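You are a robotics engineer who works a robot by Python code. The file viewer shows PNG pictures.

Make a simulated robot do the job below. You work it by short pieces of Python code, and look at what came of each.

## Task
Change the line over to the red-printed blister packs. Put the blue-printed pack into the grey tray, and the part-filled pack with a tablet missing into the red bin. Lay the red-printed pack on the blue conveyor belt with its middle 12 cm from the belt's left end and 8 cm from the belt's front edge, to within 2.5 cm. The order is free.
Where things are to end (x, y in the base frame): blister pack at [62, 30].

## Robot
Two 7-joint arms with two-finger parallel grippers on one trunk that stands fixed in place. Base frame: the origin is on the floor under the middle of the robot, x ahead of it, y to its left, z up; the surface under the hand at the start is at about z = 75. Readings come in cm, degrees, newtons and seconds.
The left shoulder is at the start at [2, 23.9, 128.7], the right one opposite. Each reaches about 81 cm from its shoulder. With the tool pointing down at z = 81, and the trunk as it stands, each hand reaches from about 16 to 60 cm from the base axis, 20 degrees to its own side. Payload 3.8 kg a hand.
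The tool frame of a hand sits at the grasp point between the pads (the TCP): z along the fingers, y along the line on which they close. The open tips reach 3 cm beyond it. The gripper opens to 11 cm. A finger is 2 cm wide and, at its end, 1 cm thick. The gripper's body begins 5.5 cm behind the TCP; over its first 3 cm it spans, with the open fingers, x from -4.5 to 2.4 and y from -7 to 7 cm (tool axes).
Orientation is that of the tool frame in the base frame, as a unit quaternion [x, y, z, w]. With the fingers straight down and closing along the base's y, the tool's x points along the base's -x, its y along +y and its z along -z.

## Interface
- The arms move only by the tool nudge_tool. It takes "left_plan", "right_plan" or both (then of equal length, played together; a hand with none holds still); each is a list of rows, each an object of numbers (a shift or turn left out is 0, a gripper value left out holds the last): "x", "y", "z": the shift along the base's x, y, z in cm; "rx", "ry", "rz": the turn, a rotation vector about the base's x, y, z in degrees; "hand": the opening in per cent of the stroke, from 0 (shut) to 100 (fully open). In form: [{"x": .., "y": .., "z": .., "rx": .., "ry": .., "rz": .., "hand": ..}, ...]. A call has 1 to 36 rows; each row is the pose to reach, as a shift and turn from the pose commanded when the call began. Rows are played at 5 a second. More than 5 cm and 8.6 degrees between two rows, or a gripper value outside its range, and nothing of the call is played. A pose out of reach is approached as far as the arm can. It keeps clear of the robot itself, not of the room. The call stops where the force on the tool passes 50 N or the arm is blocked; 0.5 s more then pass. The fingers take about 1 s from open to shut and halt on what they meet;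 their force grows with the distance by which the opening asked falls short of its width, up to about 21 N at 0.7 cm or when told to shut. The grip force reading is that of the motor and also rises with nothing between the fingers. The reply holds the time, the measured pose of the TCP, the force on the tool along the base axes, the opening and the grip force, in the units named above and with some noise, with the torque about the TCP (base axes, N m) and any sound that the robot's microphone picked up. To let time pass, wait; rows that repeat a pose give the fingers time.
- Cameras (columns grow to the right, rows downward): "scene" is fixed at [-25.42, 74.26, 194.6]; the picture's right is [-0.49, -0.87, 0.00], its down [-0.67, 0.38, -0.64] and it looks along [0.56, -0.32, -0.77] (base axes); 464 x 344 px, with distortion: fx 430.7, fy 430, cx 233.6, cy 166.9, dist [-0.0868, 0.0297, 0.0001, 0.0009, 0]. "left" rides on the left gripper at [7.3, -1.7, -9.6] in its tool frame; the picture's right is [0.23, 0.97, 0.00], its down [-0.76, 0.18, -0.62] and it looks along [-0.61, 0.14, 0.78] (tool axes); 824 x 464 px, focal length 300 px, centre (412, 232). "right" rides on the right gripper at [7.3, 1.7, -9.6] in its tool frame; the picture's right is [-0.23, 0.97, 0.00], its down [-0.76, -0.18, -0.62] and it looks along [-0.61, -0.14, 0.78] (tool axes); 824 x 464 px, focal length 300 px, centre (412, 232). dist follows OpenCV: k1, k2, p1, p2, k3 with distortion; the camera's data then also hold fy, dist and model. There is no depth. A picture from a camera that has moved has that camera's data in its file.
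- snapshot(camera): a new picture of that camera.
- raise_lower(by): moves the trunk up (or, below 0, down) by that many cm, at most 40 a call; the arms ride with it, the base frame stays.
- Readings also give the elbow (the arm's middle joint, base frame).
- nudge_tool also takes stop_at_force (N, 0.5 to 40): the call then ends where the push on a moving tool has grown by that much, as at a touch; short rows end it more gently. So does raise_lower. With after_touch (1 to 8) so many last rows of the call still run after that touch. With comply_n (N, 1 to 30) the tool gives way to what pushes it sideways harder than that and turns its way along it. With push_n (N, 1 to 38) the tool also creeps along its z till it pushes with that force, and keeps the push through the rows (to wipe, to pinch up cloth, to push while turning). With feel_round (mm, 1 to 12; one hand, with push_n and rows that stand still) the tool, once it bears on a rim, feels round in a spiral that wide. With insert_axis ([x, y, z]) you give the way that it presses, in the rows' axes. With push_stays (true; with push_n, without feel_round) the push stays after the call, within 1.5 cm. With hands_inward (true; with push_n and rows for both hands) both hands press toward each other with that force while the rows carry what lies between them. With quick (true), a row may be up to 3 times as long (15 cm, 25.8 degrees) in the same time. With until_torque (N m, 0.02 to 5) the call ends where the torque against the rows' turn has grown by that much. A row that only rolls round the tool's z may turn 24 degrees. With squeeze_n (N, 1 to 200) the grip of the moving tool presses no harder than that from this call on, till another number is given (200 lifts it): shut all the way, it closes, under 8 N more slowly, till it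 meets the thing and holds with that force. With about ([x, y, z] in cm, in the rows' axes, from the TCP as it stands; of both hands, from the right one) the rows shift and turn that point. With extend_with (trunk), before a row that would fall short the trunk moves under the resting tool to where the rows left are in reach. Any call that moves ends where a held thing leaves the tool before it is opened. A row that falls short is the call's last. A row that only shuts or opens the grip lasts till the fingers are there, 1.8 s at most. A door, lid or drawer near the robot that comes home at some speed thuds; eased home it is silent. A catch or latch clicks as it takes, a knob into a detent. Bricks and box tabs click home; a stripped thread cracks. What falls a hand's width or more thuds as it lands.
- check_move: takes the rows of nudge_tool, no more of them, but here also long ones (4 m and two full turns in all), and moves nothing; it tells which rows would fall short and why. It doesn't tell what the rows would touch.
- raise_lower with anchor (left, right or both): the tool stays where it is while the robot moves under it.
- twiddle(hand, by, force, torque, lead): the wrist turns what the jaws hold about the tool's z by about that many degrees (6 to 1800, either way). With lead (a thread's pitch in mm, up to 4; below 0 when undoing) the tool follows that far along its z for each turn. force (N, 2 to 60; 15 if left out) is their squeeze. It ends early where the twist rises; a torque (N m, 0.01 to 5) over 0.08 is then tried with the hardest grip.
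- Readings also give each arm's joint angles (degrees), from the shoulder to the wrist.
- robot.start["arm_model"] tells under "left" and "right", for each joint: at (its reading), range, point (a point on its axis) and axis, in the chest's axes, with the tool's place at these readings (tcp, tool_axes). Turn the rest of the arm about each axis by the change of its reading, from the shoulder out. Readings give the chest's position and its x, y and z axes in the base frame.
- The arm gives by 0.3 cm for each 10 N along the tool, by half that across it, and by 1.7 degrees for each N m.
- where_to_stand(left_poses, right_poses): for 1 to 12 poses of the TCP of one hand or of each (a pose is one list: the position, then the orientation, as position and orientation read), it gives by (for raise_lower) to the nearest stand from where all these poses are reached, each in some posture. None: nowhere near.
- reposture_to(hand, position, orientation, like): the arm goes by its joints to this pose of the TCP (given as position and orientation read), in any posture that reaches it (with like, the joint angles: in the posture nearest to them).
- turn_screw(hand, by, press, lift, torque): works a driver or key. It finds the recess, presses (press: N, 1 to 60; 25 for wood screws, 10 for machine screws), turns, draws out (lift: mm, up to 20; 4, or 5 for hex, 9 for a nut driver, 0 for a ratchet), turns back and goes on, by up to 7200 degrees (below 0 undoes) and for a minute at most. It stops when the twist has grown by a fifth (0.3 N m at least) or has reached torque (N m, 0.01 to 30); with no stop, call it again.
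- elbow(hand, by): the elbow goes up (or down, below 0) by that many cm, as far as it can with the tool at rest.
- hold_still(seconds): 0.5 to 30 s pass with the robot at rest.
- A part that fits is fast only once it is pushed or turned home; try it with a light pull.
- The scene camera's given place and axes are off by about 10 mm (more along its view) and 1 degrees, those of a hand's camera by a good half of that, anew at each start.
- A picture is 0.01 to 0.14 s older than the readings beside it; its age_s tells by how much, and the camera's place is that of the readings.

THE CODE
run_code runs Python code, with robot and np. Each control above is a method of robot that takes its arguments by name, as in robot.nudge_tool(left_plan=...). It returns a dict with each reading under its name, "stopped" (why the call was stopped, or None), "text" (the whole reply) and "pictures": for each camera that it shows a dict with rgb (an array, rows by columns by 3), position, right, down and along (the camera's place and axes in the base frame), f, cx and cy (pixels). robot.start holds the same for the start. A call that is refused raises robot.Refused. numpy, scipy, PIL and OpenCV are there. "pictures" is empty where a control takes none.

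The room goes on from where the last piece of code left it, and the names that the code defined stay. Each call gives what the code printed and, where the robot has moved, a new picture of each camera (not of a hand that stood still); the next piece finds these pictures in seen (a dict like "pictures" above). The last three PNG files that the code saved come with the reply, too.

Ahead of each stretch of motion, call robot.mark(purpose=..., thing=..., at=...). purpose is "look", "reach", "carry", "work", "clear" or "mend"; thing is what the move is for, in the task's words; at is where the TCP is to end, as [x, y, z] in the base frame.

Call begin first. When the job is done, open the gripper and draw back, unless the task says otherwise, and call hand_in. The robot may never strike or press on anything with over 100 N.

Request:
begin()

```text
The code runs in /workdir/runs/start0.
time_s: 0.0
left_position: [25.86, 37.11, 119.7]
left_orientation: [0.0, 1.0, 0.0, 0.001]
left_force: [0.1, 0.5, -0.1]
left_moment: [0.0, -0.02, 0.0]
left_finger_gap: 11.0
left_grasp_force: 0.0
left_joint angles: [28.2, 92.6, -6.6, 135.6, -72.7, 103.1, -133.2]
left_elbow: [3.92, 56.17, 131.19]
right_position: [41.97, 3.77, 116.03]
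right_orientation: [0.0, 1.0, 0.0, 0.0]
right_force: [0.0, 0.2, 0.0]
right_moment: [-0.01, 0.01, 0.01]
right_finger_gap: 11.0
right_grasp_force: 0.0
right_joint angles: [89.1, 6.0, -77.4, 86.9, -91.6, 102.5, -99.3]
right_elbow: [34.45, -24.14, 128.9]
trunk travel left (down, up): [-38.3, 18.7]
chest position: [-0.04, 0.06, 128.62]
chest axes: [[1.0, 0.0, 0.0], [0.0, 1.0, 0.0], [0.0, 0.0, 1.0]]
at 0 s; pictures: scene, right, left
```

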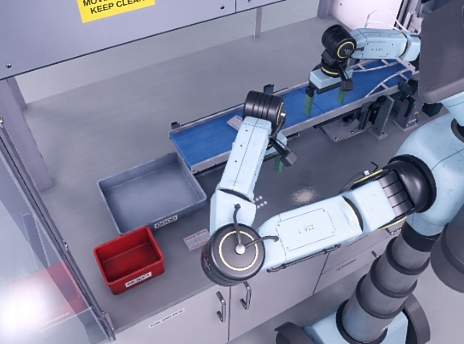

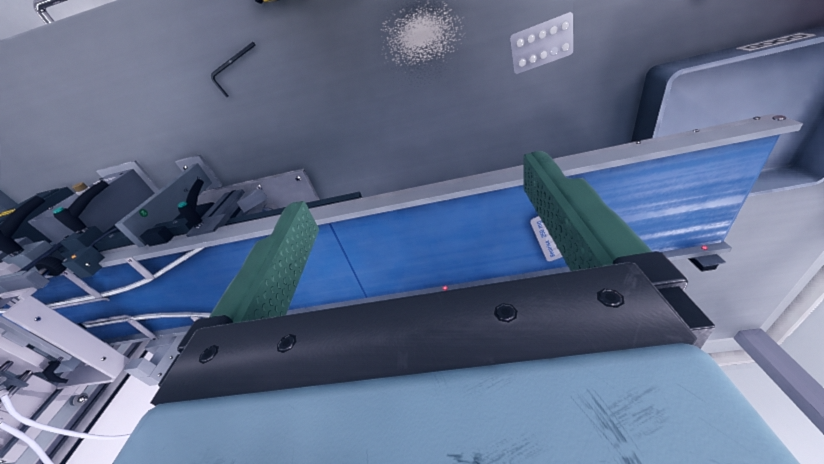

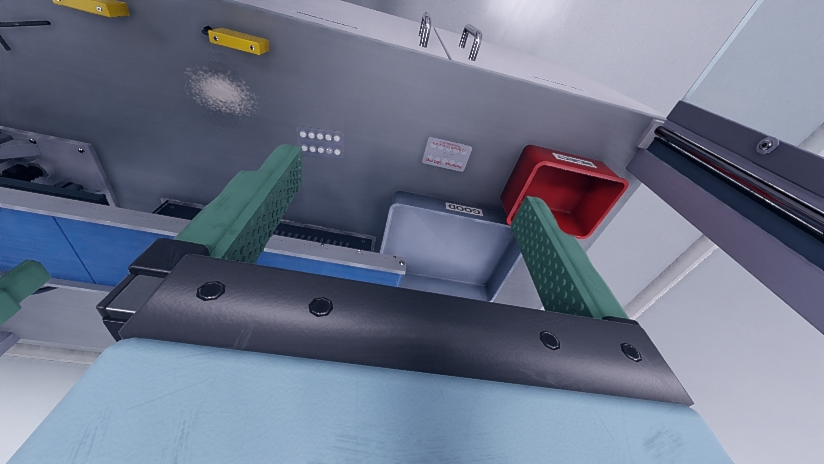

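```python
import cv2, json
from PIL import Image
S=robot.start
print(S.keys())
for k,p in S['pictures'].items():
    print(k,{a:(b if a!='rgb' else b.shape) for a,b in p.items()})
print(S['arm_model'])
def save(im,name,box=None,s=3):
    if box: im=im[box[1]:box[3],box[0]:box[2]]
    Image.fromarray(cv2.resize(np.ascontiguousarray(im),None,fx=s,fy=s,interpolation=cv2.INTER_CUBIC)).save(name)
P0=S['pictures']
save(P0['scene']['rgb'],'a.png',None,3)
save(P0['right']['rgb'],'b.png',(440,0,824,300),4)
save(P0['left']['rgb'],'c.png',(260,90,660,320),4)
```

```text
dict_keys(['stopped', 'text', 'time_s', 'left_position', 'left_orientation', 'left_force', 'left_moment', 'left_finger_gap', 'left_grasp_force', 'left_joint angles', 'left_elbow', 'right_position', 'right_orientation', 'right_force', 'right_moment', 'right_finger_gap', 'right_grasp_force', 'right_joint angles', 'right_elbow', 'trunk travel left (down, up)', 'chest position', 'chest axes', 'pictures', 'arm_model'])
scene {'position': array([-25.42,  74.26, 194.6 ]), 'right': array([-0.4916, -0.8708,  0.    ]), 'down': array([-0.6679,  0.377 , -0.6417]), 'along': array([ 0.5588, -0.3154, -0.767 ]), 'f': 430.7, 'cx': 233.6, 'cy': 166.9, 'fy': 430.0, 'dist': array([-0.0868,  0.0297,  0.0001,  0.0009,  0.    ]), 'model': 'radial', 'age_s': 0.09, 'rgb': (344, 464, 3)}
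right {'position': array([ 34.73,   5.57, 125.78]), 'right': array([2.283e-01, 9.736e-01, 6.000e-04]), 'down': array([ 0.7607, -0.1787,  0.624 ]), 'along': array([ 0.6076, -0.142 , -0.7814]), 'f': 300.5, 'cx': 412.0, 'cy': 232.0, 'age_s': 0.045, 'rgb': (464, 824, 3)}
left {'position': array([ 18.37,  35.23, 129.27]), 'right': array([-2.287e-01,  9.736e-01, -9.000e-04]), 'down': array([0.7595, 0.1789, 0.6254]), 'along': array([ 0.609 ,  0.1423, -0.7803]), 'f': 300.5, 'cx': 412.0, 'cy': 232.0, 'age_s': 0.028, 'rgb': (464, 824, 3)}
{'left': {'at': [28.18, 92.63, -6.59, 135.55, -72.65, 103.14, -133.23], 'range': [[-66.0, 170.0], [-23.0, 147.0], [-147.0, 147.0], [2.0, 144.0], [-164.0, 164.0], [-115.0, 115.0], [-172.0, 172.0]], 'point': [[2.0, 16.98, 0.0], [2.0, 23.88, 0.0], [1.79, 33.54, 0.39], [4.05, 56.1, 2.39], [12.32, 51.43, 5.43], [25.81, 37.07, 10.06], [25.82, 37.07, 4.56]], 'axis': [[0.0, -1.0, 0.0], [0.8815, 0.0, 0.4723], [0.0217, -0.9989, -0.0405], [0.3674, 0.0456, -0.9289], [-0.6666, 0.7094, -0.2288], [0.7286, 0.6849, 0.0009], [-0.0017, 0.0005, 1.0]], 'slides': [False, False, False, False, False, False, False], 'tcp': [25.84, 37.06, -8.94], 'tool_axes': [[-1.0, 0.0, -0.0017], [0.0, 1.0, -0.0005], [0.0017, -0.0005, -1.0]]}, 'right': {'at': [89.06, 5.96, -77.36, 86.93, -91.64, 102.46, -99.31], 'range': [[-66.0, 170.0], [-23.0, 147.0], [-147.0, 147.0], [2.0, 144.0], [-164.0, 164.0], [-115.0, 115.0], [-172.0, 172.0]], 'point': [[2.0, -16.98, 0.0], [2.0, -23.88, 0.0], [11.62, -24.88, -0.16], [34.37, -24.36, 0.12], [38.8, -15.64, 2.09], [41.99, 3.86, 6.46], [41.99, 3.86, 0.96]], 'axis': [[0.0, -1.0, 0.0], [-0.0164, 0.0, -0.9999], [0.9945, -0.1038, -0.0163], [-0.0067, -0.2176, 0.976], [0.158, 0.9636, 0.2159], [-0.9868, 0.1618, 0.0], [0.0, 0.0001, -1.0]], 'slides': [False,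 False, False, False, False, False, False], 'tcp': [41.99, 3.86, -12.54], 'tool_axes': [[-1.0, 0.0, 0.0], [0.0, 1.0, 0.0001], [0.0, 0.0001, -1.0]]}}
at 0 s; pictures: a.png, b.png, c.png
```

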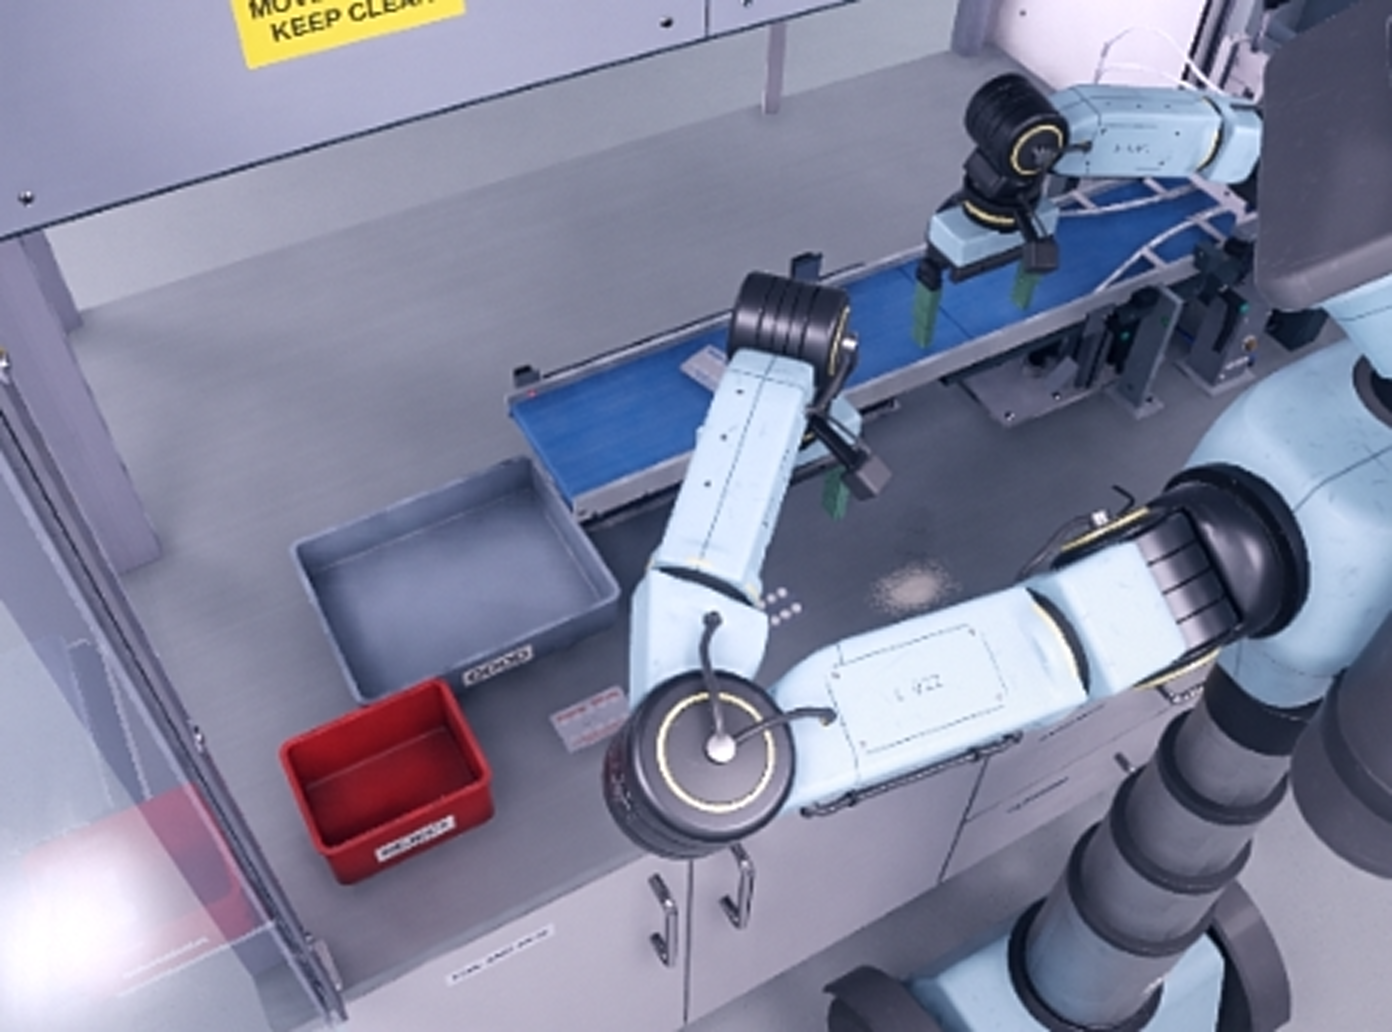

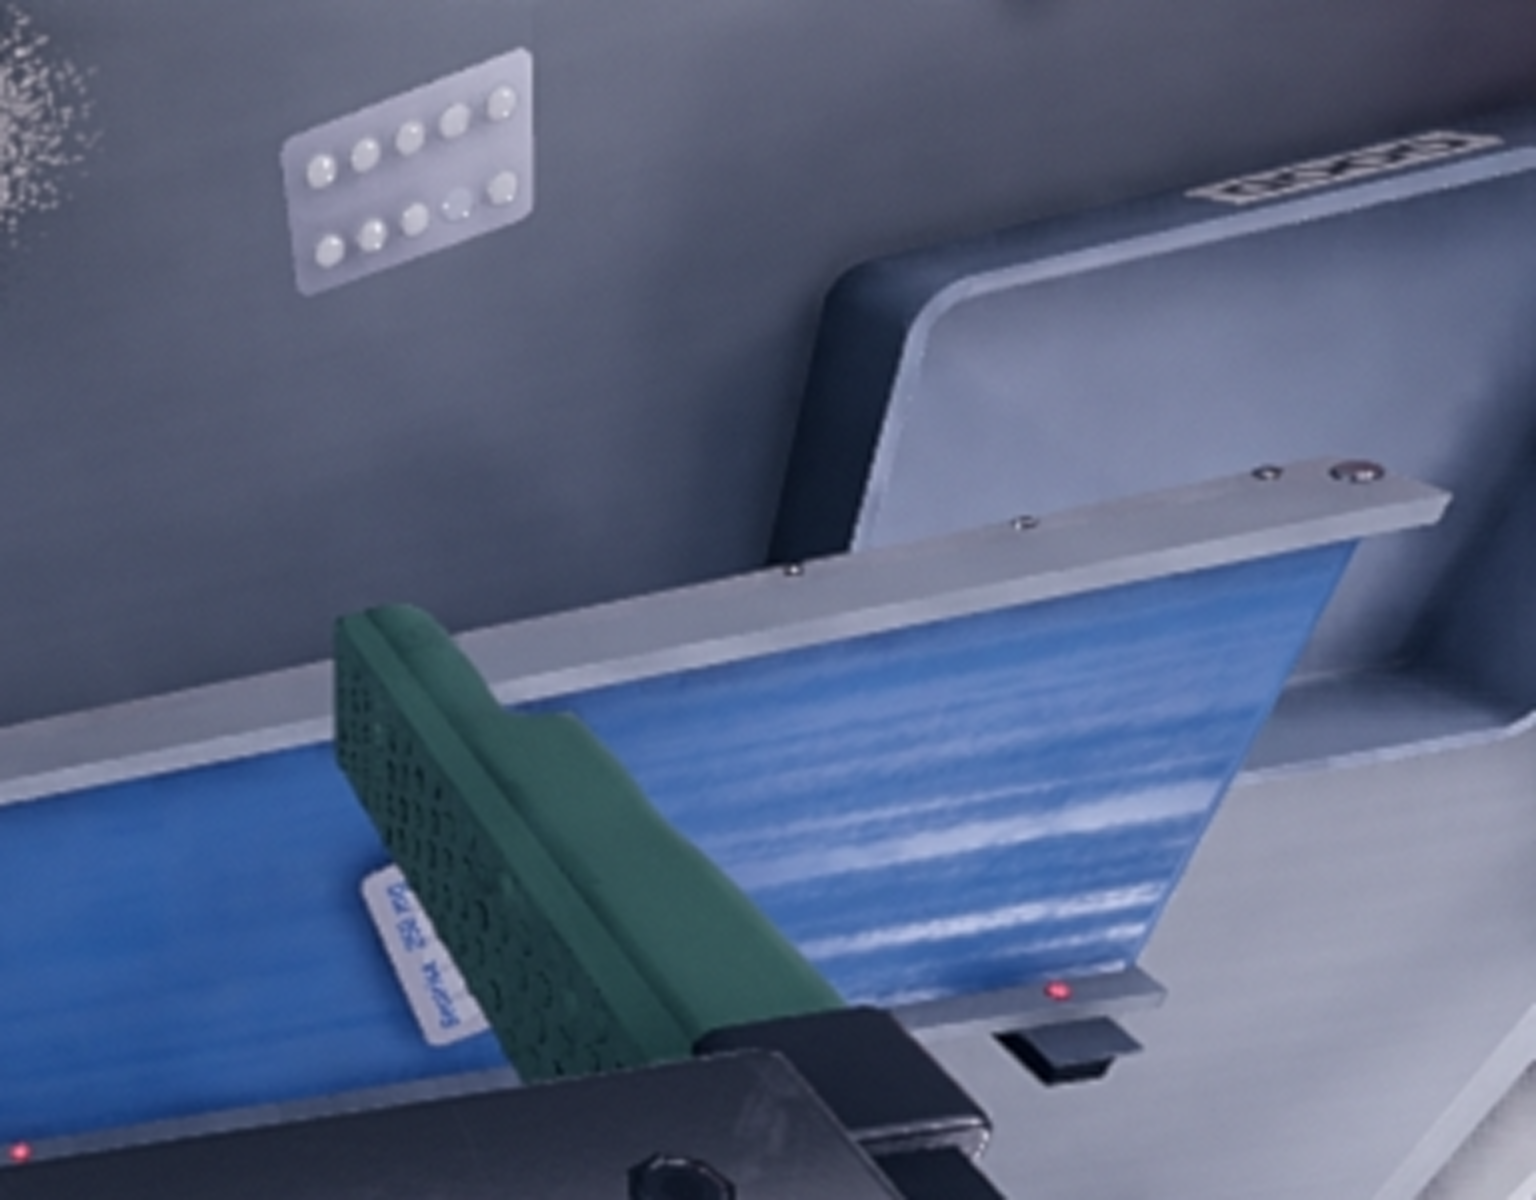

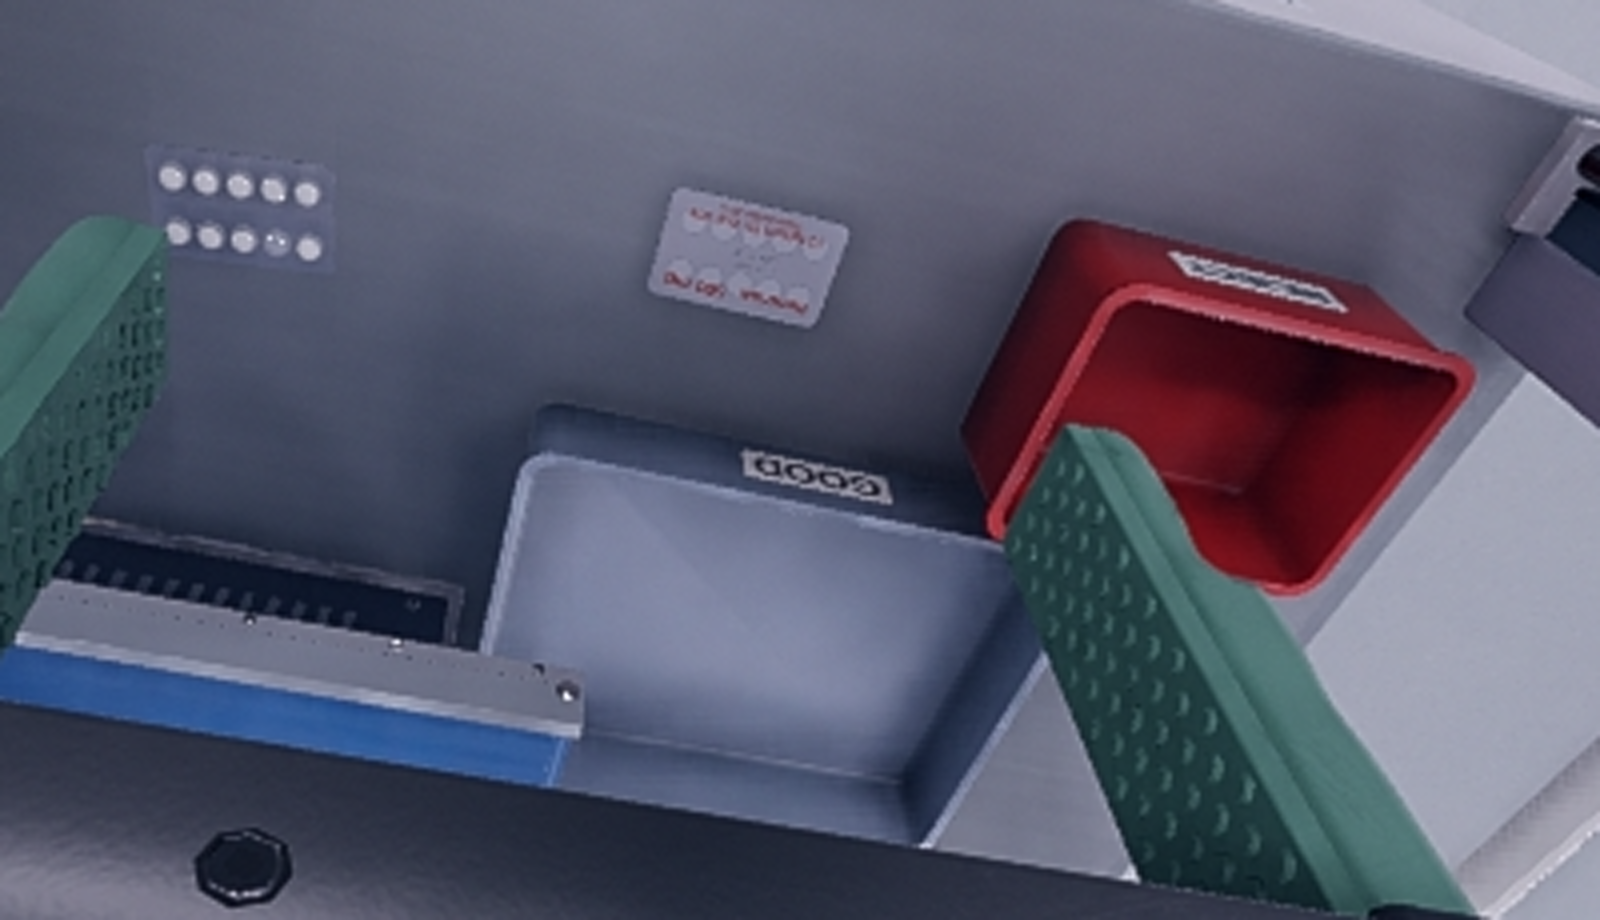

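```python
def ray(p,u,v):
    if 'dist' in p:
        K=np.array([[p['f'],0,p['cx']],[0,p['fy'],p['cy']],[0,0,1.]])
        x,y=cv2.undistortPoints(np.array([[[u,v]]],float),K,np.array(p['dist'])).ravel()
    else:
        x,y=(u-p['cx'])/p['f'],(v-p['cy'])/p['f']
    d=x*np.array(p['right'])+y*np.array(p['down'])+np.array(p['along'])
    return np.array(p['position'],float),d/np.linalg.norm(d)
def onz(p,u,v,z):
    o,d=ray(p,u,v); return o+d*(z-o[2])/d[2]
def tri(*obs):
    A=np.zeros((3,3));b=np.zeros(3);R=[]
    for p,u,v in obs:
        o,d=ray(p,u,v);M=np.eye(3)-np.outer(d,d);A+=M;b+=M@o;R.append((o,M))
    X=np.linalg.solve(A,b)
    return X.round(2),[round(float(np.linalg.norm(M@(X-o))),2) for o,M in R]
def proj(p,X):
    d=np.array(X,float)-p['position'];c=np.array([d@p['right'],d@p['down'],d@p['along']])
    if 'dist' in p:
        K=np.array([[p['f'],0,p['cx']],[0,p['fy'],p['cy']],[0,0,1.]])
        return cv2.projectPoints(c[None],np.zeros(3),np.zeros(3),K,np.array(p['dist']))[0].ravel()
    return np.array([p['cx']+p['f']*c[0]/c[2],p['cy']+p['f']*c[1]/c[2]])
sc,R_,L_=P0['scene'],P0['right'],P0['left']
a=lambda u,v:(sc,u/3,v/3)
b=lambda u,v:(R_,440+u/4,v/4)
c=lambda u,v:(L_,260+u/4,90+v/4)
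print('part corners')
for pr,pl in [((280,140),(147,143)),((532,44),(338,170)),((534,213),(333,272)),((321,171),(172,177)),((502,188),(309,247))]:
    print(tri(b(*pr),c(*pl)), onz(*b(*pr),75.2).round(1), onz(*c(*pl),75.2).round(1))
print(onz(*b(298,298),75.2))
print('belt corner', tri(b(1358,541),c(568,739),a(575,503)))
print('rail corner', tri(b(1440,520),c(583,738),a(573,508)))
print('belt far corner', tri(b(1137,965),a(511,410)))
print('red led', tri(b(1058,990),a(531,394)))
print('blue pack', tri(b(430,1048),a(709,343)))
print('tray corner', tri(b(932,293),c(530,460),a(620,595)))
print('red pack', tri(c(812,330),a(549,716)),tri(c(645,290),a(619,685)),tri(c(852,226),a(569,755)))
for q in [(812,330),(645,290),(673,185),(852,226)]: print(onz(*c(*q),75.6).round(1))
print('bin',tri(c(1478,360),a(325,857)),tri(c(1118,285),a(495,773)),tri(c(985,535),a(443,675)),tri(c(1310,600),a(277,745)))
print('bin base',tri(c(1065,218),a(492,820)))
for q in [(290,543),(527,455),(622,595),(360,705)]:
    print('tray',onz(*a(*q),81).round(1))
```

```text
part corners
(array([42.8 , 18.59, 72.5 ]), [0.15, 0.15]) [42.5 18.  75.2] [41.5 19.3 75.2]
(array([41.97, 27.47, 72.52]), [0.09, 0.09]) [41.7 26.4 75.2] [40.8 27.8 75.2]
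(array([47.25, 27.8 , 72.9 ]), [0.25, 0.25]) [46.9 27.  75.2] [45.8 28.  75.2]
(array([44.02, 19.91, 73.01]), [0.2, 0.2]) [43.8 19.4 75.2] [42.8 20.4 75.2]
(array([46.12, 26.53, 72.98]), [0.22, 0.22]) [45.8 25.8 75.2] [44.8 26.8 75.2]
[47.8180298  18.52042022 75.2       ]
belt corner (array([56.37, 42.99, 92.21]), [0.31, 0.82, 0.97])
rail corner (array([55.39, 43.61, 93.07]), [0.56, 0.89, 1.14])
belt far corner (array([72.27, 43.58, 91.8 ]), [0.79, 0.79])
red led (array([72.71, 40.82, 92.29]), [0.59, 0.59])
blue pack (array([71.23, 18.82, 91.36]), [0.79, 0.79])
tray corner (array([52.52, 40.  , 77.44]), [0.35, 0.9, 0.65])
red pack (array([45.94, 53.01, 70.49]), [0.26, 0.26]) (array([46.75, 43.94, 68.52]), [0.36, 0.36]) (array([40.09, 53.13, 70.7 ]), [0.54, 0.54])
[43.3 51.4 75.6]
[43.1 42.8 75.6]
[37.8 42.8 75.6]
[37.8 51.4 75.6]
bin (array([35.87, 79.79, 81.12]), [0.59, 0.59]) (array([36.22, 62.13, 81.15]), [0.56, 0.56]) (array([50.08, 62.32, 80.55]), [0.14, 0.14]) (array([49.71, 80.13, 81.5 ]), [0.3, 0.3])
bin base (array([37.18, 63.5 , 70.67]), [0.5, 0.5])
tray [74.7 70.9 81. ]
tray [73.6 42.  81. ]
tray [49.9 41.5 81. ]
tray [50.7 71.2 81. ]
at 0 s; pictures: none, as the robot has not moved
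```

```python
from scipy.spatial.transform import Rotation as Rot
for n,q in [('post base',(125,572)),('post base2',(160,557)),('back post',(75,330)),('thin post',(772,112)),('back post r',(970,55)),('table front',(345,1000)),('table front2',(650,852)),('back edge',(400,215))]:
    print(n,onz(*a(*q),74).round(1))
def onx(p,u,v,x):
    o,d=ray(p,u,v); return o+d*(x-o[0])/d[0]
for x in (30,50,60,70,80):
    print(x,onx(*a(0,237),x).round(1),onx(*a(40,226),x).round(1),onx(*a(850,0),x).round(1))
Rdown=Rot.from_quat([0,1,0,0])
def ori(yaw=0,lean=0):
    return Rot.from_euler('z',yaw,degrees=True)*Rot.from_euler('y',-lean,degrees=True)*Rdown
for pos,yaw,lean in [((66,21,95),0,0),((66,21,95),0,10),((66,21,95),0,20),((66,21,102),0,20),((60,55,79),0,20),((60,55,79),30,20),((60,55,79),30,30),((44.5,23,78),90,0),((44.5,23,78),-90,0),((44.5,23,78),0,0),((42,70,80),90,0),((42,70,80),0,0),((41,47,78),90,0),((62,30,95),0,0)]:
    r=robot.where_to_stand(left_poses=[list(pos)+list(ori(yaw,lean).as_quat())])
    print(pos,yaw,lean,r['text'])
save(sc['rgb'],'a.png',(150,80,310,190),8)
save(R_['rgb'],'b.png',(500,190,620,290),10)
```

```text
post base [86.4 89.4 74. ]
post base2 [86.5 85.1 74. ]
back post [132.9  85.8  74. ]
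thin post [129.4 -26.5  74. ]
back post r [127.8 -66.1  74. ]
table front [25.8 83.5 74. ]
table front2 [25.1 51.6 74. ]
back edge [133.9  36.5  74. ]
30 [ 30.   79.5 158.6] [ 30.   77.7 158.5] [ 30.   33.2 157.3]
50 [ 50.   81.4 145.7] [ 50.   78.9 145.5] [ 50.   18.4 143.8]
60 [ 60.   82.3 139.2] [ 60.   79.6 139. ] [ 60.   11.  137.1]
70 [ 70.   83.2 132.7] [ 70.   80.2 132.5] [ 70.    3.6 130.4]
80 [ 80.   84.2 126.2] [ 80.   80.8 126. ] [ 80.   -3.8 123.6]
(66, 21, 95) 0 0 by: None
(66, 21, 95) 0 10 by: None
(66, 21, 95) 0 20 by: -10.0
(66, 21, 102) 0 20 by: -10.0
(60, 55, 79) 0 20 by: None
(60, 55, 79) 30 20 by: None
(60, 55, 79) 30 30 by: -30.0
(44.5, 23, 78) 90 0 by: -10.0
(44.5, 23, 78) -90 0 by: -10.0
(44.5, 23, 78) 0 0 by: -10.0
(42, 70, 80) 90 0 by: None
(42, 70, 80) 0 0 by: None
(41, 47, 78) 90 0 by: -10.0
(62, 30, 95) 0 0 by: None
at 0 s; pictures: scene, a.png, b.png
```

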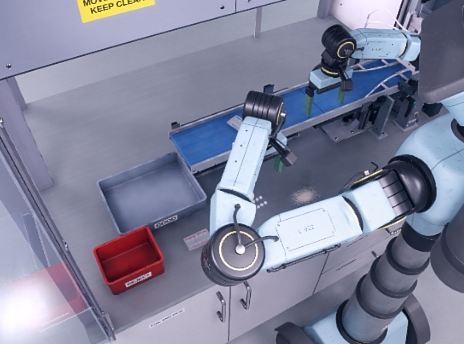

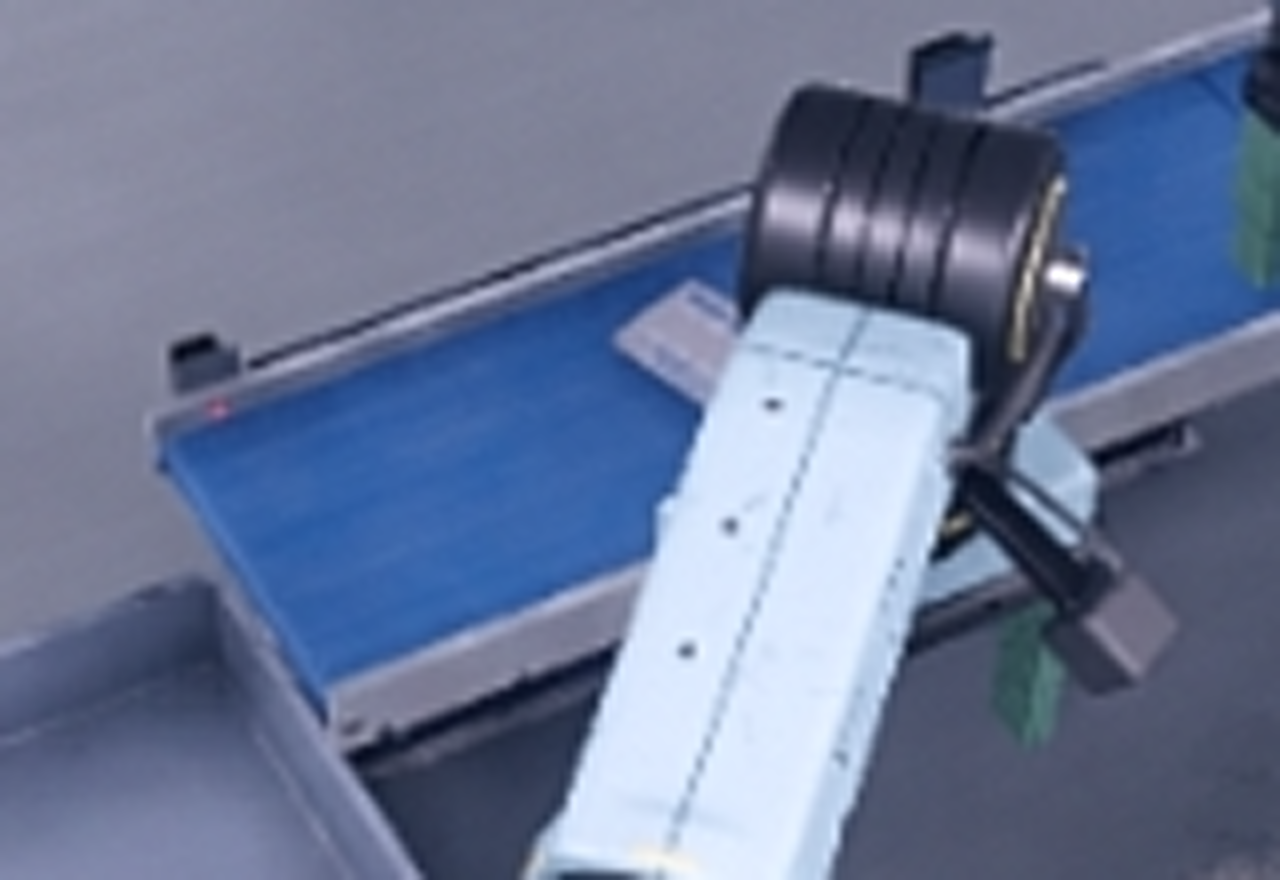

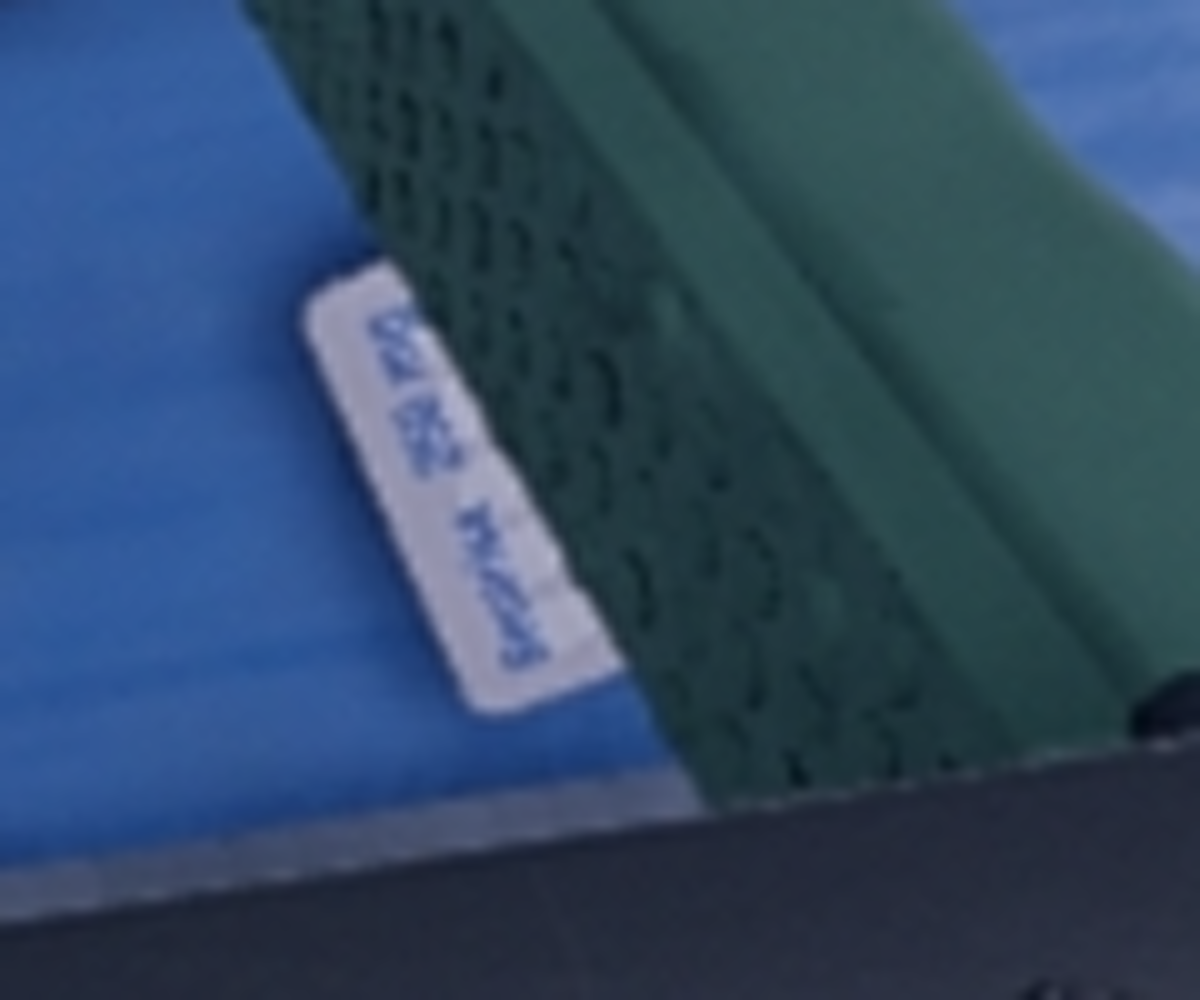

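```python
cur_p=np.array(S['left_position'],float); cur_R=Rot.from_quat(S['left_orientation'])
def row(p,R,hand=None,p0=None,R0=None):
    p0=cur_p if p0 is None else p0; R0=cur_R if R0 is None else R0
    d=np.array(p,float)-p0; rv=(R*R0.inv()).as_rotvec(degrees=True)
    r=dict(x=float(d[0]),y=float(d[1]),z=float(d[2]),rx=float(rv[0]),ry=float(rv[1]),rz=float(rv[2]))
    if hand is not None: r['hand']=float(hand)
    return r
T=18
for pos,yaw,lean in [((65,21,95),0,5),((65,21,95),0,10),((65,21,95),0,15),((65,21,95),0,20),((57,54,79),25,10),((57,54,79),25,15),((57,54,79),25,20),((44.5,23,78),90,0),((44.5,23,78),-90,0),((44.5,23,78),0,0),((42,69,80),90,0),((42,69,80),0,0),((41,47,78),90,0),((62,30,95),0,0),((62,30,95),0,10)]:
    r=robot.check_move(left_plan=[row(np.array(pos)+[0,0,T],ori(yaw,lean))])
    print(pos,yaw,lean,r['text'])
print(r.keys())
print(tri((R_,143,212),a(1125,335)),tri((R_,299,178),a(1010,415)),tri((R_,74,257),a(1249,343)))
```

```text
(65, 21, 95) 0 5 every row is in reach
(65, 21, 95) 0 10 every row is in reach
(65, 21, 95) 0 15 every row is in reach
(65, 21, 95) 0 20 every row is in reach
(57, 54, 79) 25 10 every row is in reach
(57, 54, 79) 25 15 every row is in reach
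(57, 54, 79) 25 20 every row is in reach
(44.5, 23, 78) 90 0 every row is in reach
(44.5, 23, 78) -90 0 left hand would fall short: row 1 (row 1: joint 7 at its end (1 is at the shoulder); short by 15.6 cm and 42.0 degrees; another posture of the arm reaches the last pose; with extend_with the robot looks for a place from which the rows are in reach)
(44.5, 23, 78) 0 0 every row is in reach
(42, 69, 80) 90 0 every row is in reach
(42, 69, 80) 0 0 left hand would fall short: row 1 (row 1: joint 7 at its end (1 is at the shoulder); short by 18.0 cm and 0.0 degrees; another posture of the arm reaches the last pose; with extend_with the robot looks for a place from which the rows are in reach)
(41, 47, 78) 90 0 every row is in reach
(62, 30, 95) 0 0 every row is in reach
(62, 30, 95) 0 10 every row is in reach
dict_keys(['stopped', 'text', 'every row is in reach', 'pictures'])
(array([ 41.26, -15.55, 104.66]), [3.27, 3.27]) (array([ 63.32, -28.01,  61.1 ]), [1.13, 1.13]) (array([ 42.16, -32.81,  99.18]), [6.72, 6.72])
at 0 s; pictures: scene
```

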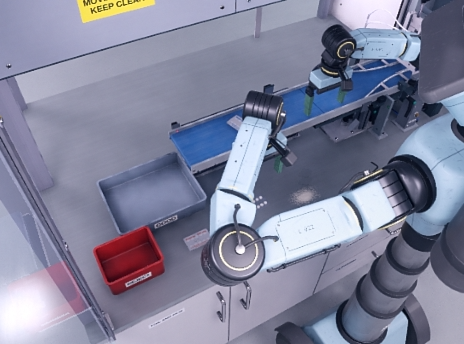

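```python
save(sc['rgb'],'a.png',(310,0,464,160),7)
save(R_['rgb'],'b.png',(0,130,330,464),3.5)
save(L_['rgb'],'c.png',(0,0,300,340),3.5)
for X in [(34.4,-24,105),(40,-24,105),(42,4,95),(45,-20,75),(45,-20,92),(45,-35,92)]:
    print(X,proj(sc,X).round(),proj(R_,X).round(),proj(L_,X).round())
```

```text
(34.4, -24, 105) [413. 105.] [-17. 114.] [-497.   30.]
(40, -24, 105) [400.  95.] [ 61. 185.] [-382.  113.]
(42, 4, 95) [322. 143.] [413.  92.] [119. 158.]
(45, -20, 75) [360. 151.] [275. 115.] [58. 92.]
(45, -20, 92) [371. 119.] [225. 160.] [-68. 128.]
(45, -35, 92) [402. 105.] [121. 185.] [-222.   99.]
at 0 s; pictures: a.png, b.png, c.png
```

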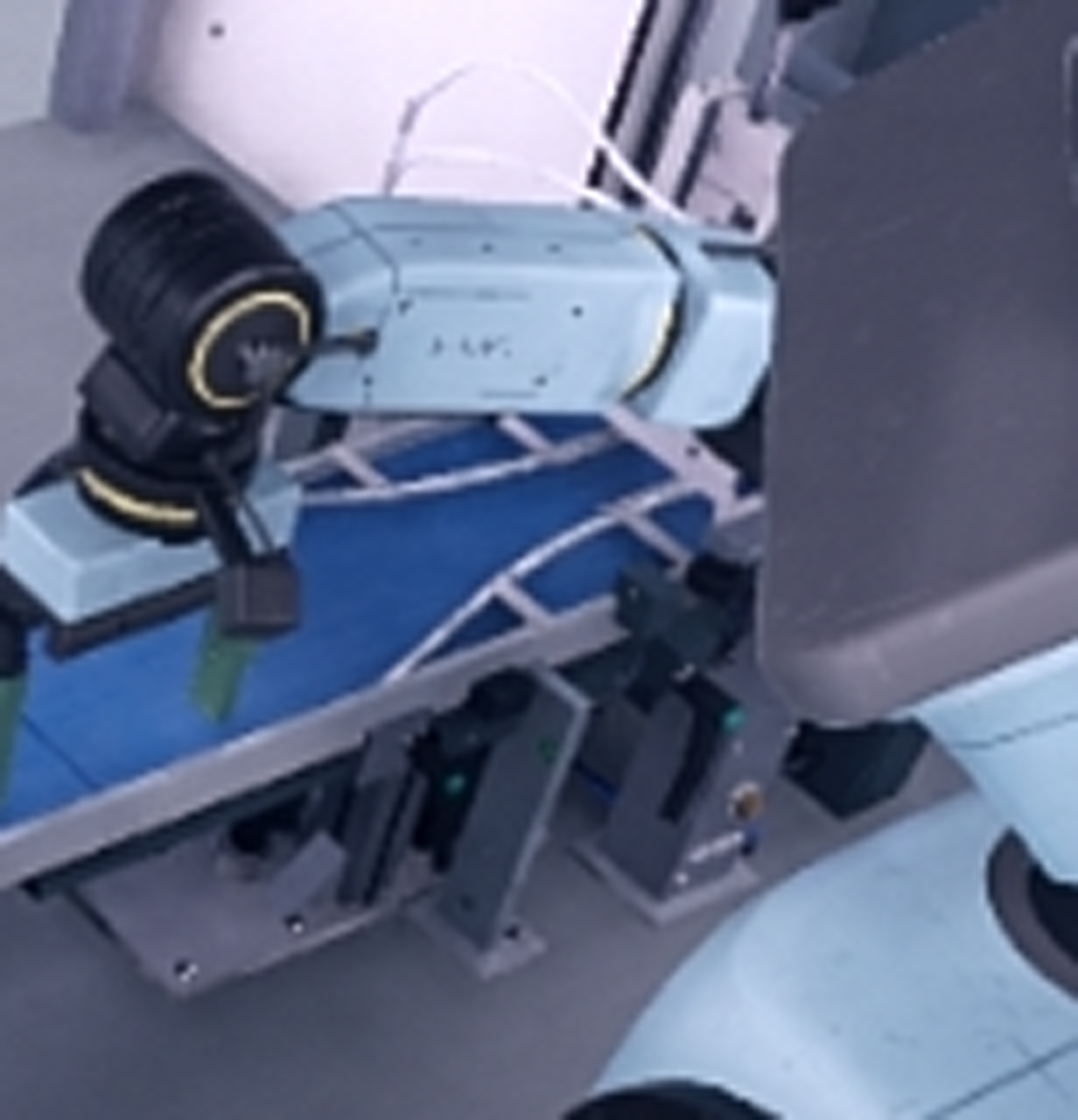

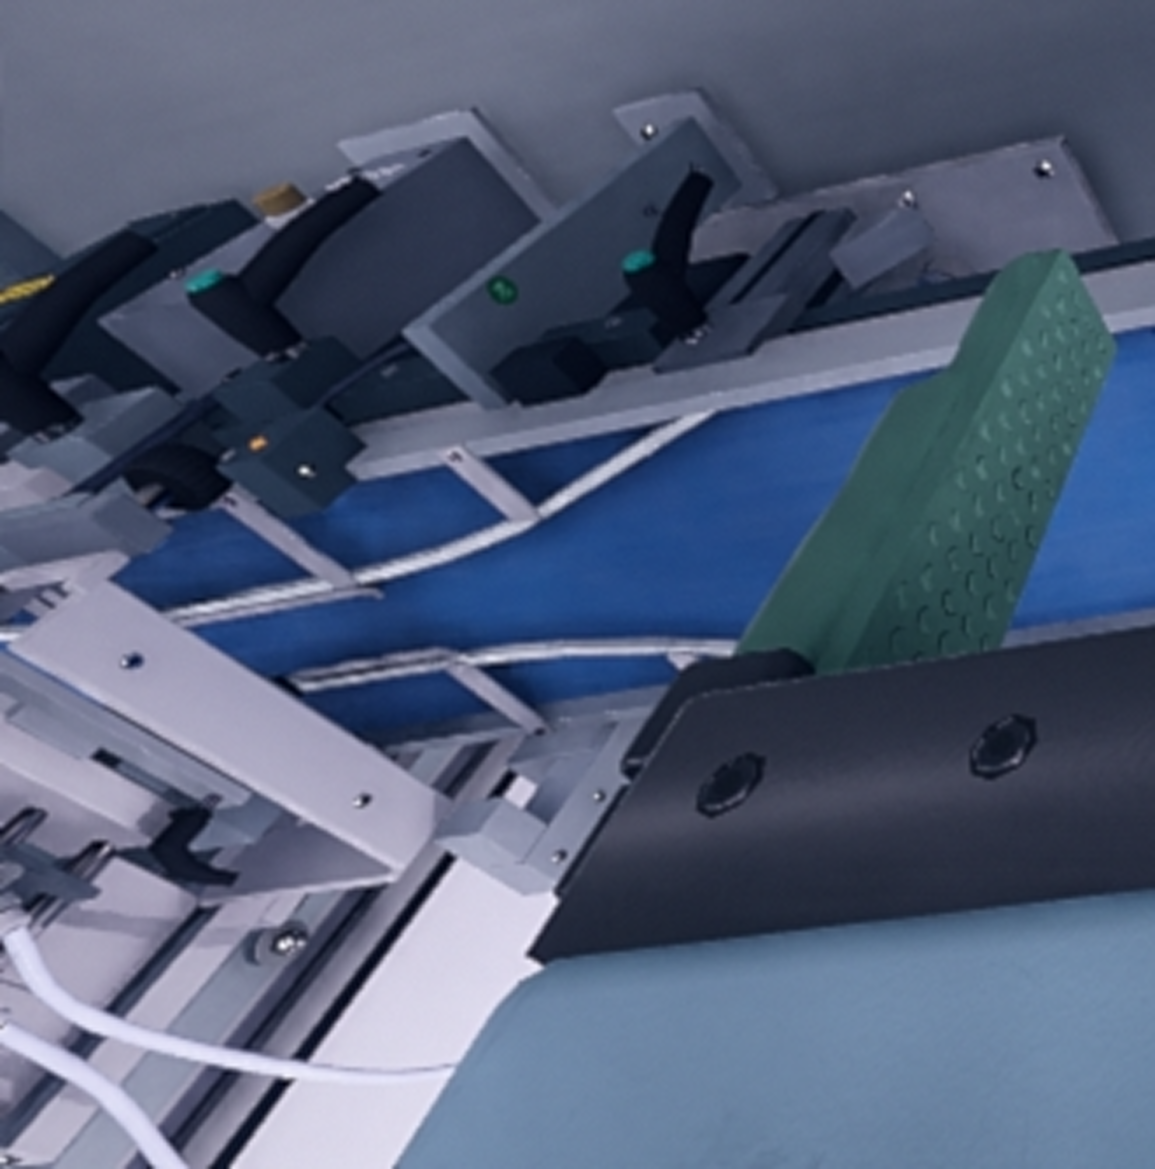

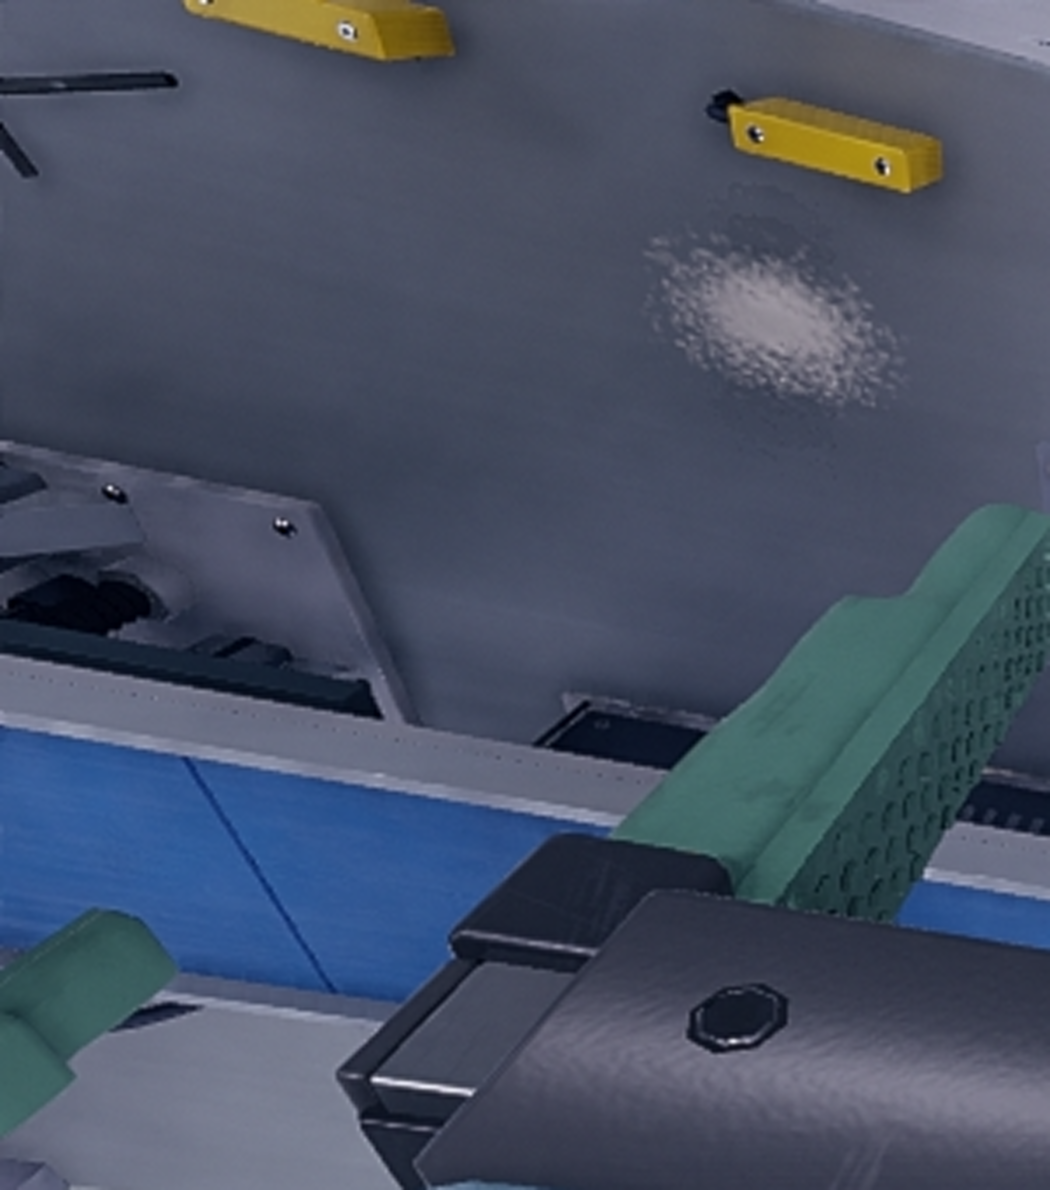

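```python
a2=lambda u,v:(sc,310+u/7,v/7)
b2=lambda u,v:(R_,u/3.5,130+v/3.5)
c2=lambda u,v:(L_,u/3.5,v/3.5)
print('screw1',tri(a2(186,969),b2(1044,167),c2(284,526)),tri(b2(1044,167),c2(284,526)))
print('screw2',tri(a2(296,922),b2(908,198),c2(113,493)),tri(b2(908,198),c2(113,493)))
print('led',tri(a2(548,748),b2(502,290)))
print('plate top',tri(a2(590,702),b2(405,330)))
print('teal',tri(a2(733,716),b2(203,283)))
print('sensor',tri(a2(632,593),b2(305,470)))
print('screw hi',tri(a2(693,452),b2(131,660)))
print('allen',tri((R_,254,43),c2(177,80)),tri((R_,228,97),c2(33,176)))
print('seam',tri((R_,330,224),c2(186,759)),tri((R_,366,297),c2(335,992)))
print('finger', tri((R_,537,152),c2(105,908)))
```

```text
screw1 (array([ 57.32, -21.66,  72.29]), [2.48, 1.21, 1.3]) (array([ 57.25, -22.68,  73.03]), [0.13, 0.13])
screw2 (array([ 56.13, -28.18,  74.29]), [2.62, 1.72, 0.97]) (array([ 57.44, -31.38,  72.73]), [0.12, 0.12])
led (array([ 47.01, -30.2 ,  94.02]), [2.01, 2.01])
plate top (array([ 45.9 , -30.16,  97.84]), [1.83, 1.83])
teal (array([ 43.98, -39.52,  94.6 ]), [1.96, 1.96])
sensor (array([ 47.6 , -32.22, 102.27]), [1.5, 1.5])
screw hi (array([ 49.96, -36.3 , 107.18]), [1.13, 1.13])
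allen (array([ 35.16, -19.28,  71.87]), [0.01, 0.01]) (array([ 41.12, -27.99,  71.64]), [0.05, 0.05])
seam (array([ 56.39, -11.1 ,  92.78]), [0.04, 0.04]) (array([ 72.17, -11.33,  92.63]), [0.25, 0.25])
finger (array([ 41.51,   9.82, 112.35]), [0.29, 0.29])
at 0 s; pictures: none, as the robot has not moved
```

```python
robot.mark(purpose="reach",thing="blue-printed pack",at=[25.9,37.1,101.7])
r=robot.raise_lower(by=-18)
print(r['text'])
last=r
LOG=[]
def snap(cam):
    r=robot.snapshot(camera=cam); p=r['pictures'][cam]; return p
P1={k:snap(k) for k in ('scene','left','right')}
```

```text
time_s: 2.8
left_position: [25.79, 37.17, 101.75]
left_orientation: [0.0, 1.0, 0.0, 0.001]
left_force: [-0.9, 0.2, 0.3]
left_moment: [-0.01, 0.02, 0.0]
left_finger_gap: 11.0
left_grasp_force: 0.1
left_joint angles: [26.6, 92.6, -4.7, 135.4, -72.5, 103.3, -133.2]
left_elbow: [3.85, 56.18, 112.96]
right_position: [42.0, 3.98, 98.28]
right_orientation: [0.0, 1.0, 0.0, 0.0]
right_force: [1.0, -0.5, 0.6]
right_moment: [-0.01, -0.01, -0.03]
right_finger_gap: 11.0
right_grasp_force: 0.1
right_joint angles: [89.4, 5.9, -77.4, 86.8, -91.3, 102.4, -99.3]
right_elbow: [34.37, -24.45, 110.57]
trunk travel left (down, up): [-20.3, 36.7]
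chest position: [0.04, 0.09, 110.57]
chest axes: [[1.0, 0.0, 0.0001], [0.0, 1.0, 0.0002], [-0.0001, -0.0002, 1.0]]
at 3 s; pictures: scene, right, left
```

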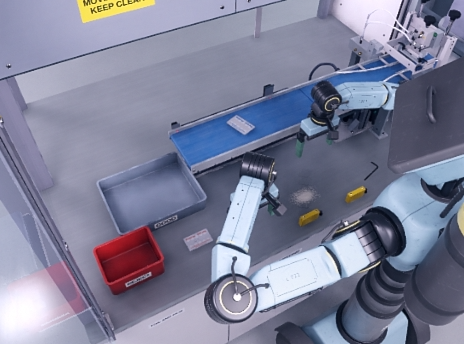

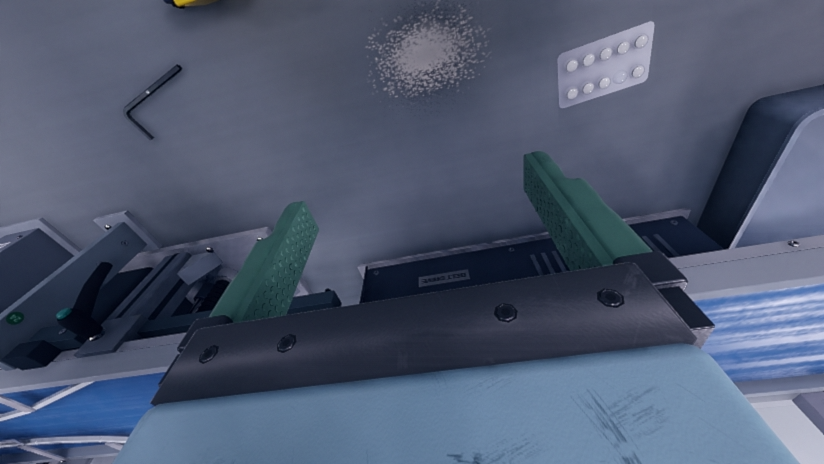

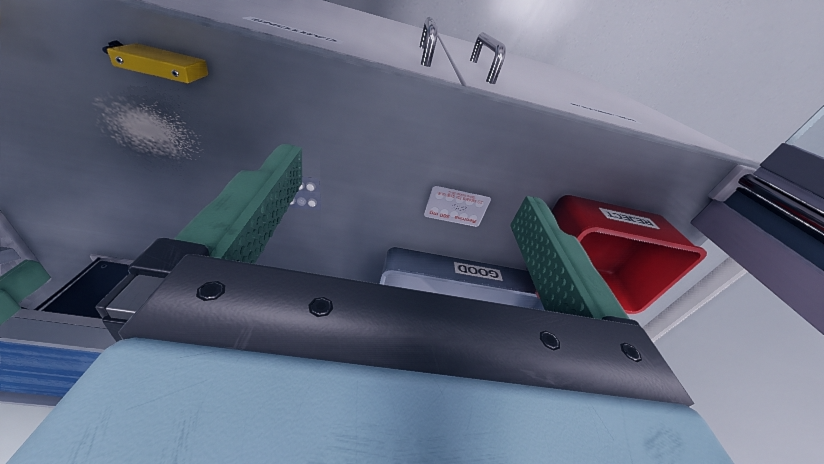

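```python
s1,R1,L1=P1['scene'],P1['right'],P1['left']
print('allen',tri((R_,254,43),(R1,180.5,66.5)),tri((R_,228,97),(R1,153,138)))
print('pill',tri(b(321,171),(R1,572,65.5)),tri(b(502,188),(R1,639,72)))
print('yellow',tri(c2(756,133),(L1,120,60)),tri(c2(883,166),(L1,176,73)))
print('bin',tri(c(1478,360),(L1,708,250)))
ims=[snap('scene')['rgb'].astype(float) for i in range(6)]
m=np.mean(ims,0).astype(np.uint8)
save(m,'a.png',(160,95,280,185),10)
save(R1['rgb'],'b.png',(540,10,680,120),8)
save(L1['rgb'],'c.png',(400,170,520,250),9)
```

```text
allen (array([ 35.12, -18.3 ,  74.02]), [0.01, 0.01]) (array([ 40.82, -26.6 ,  73.86]), [0.07, 0.07])
pill (array([43.95, 19.78, 74.01]), [0.08, 0.08]) (array([45.87, 26.01, 74.7 ]), [0.09, 0.09])
yellow (array([29.81,  9.26, 78.73]), [0.0, 0.0]) (array([29.86, 14.1 , 78.58]), [0.01, 0.01])
bin (array([34.6 , 77.37, 83.3 ]), [0.11, 0.11])
at 3 s; pictures: a.png, b.png, c.png
```

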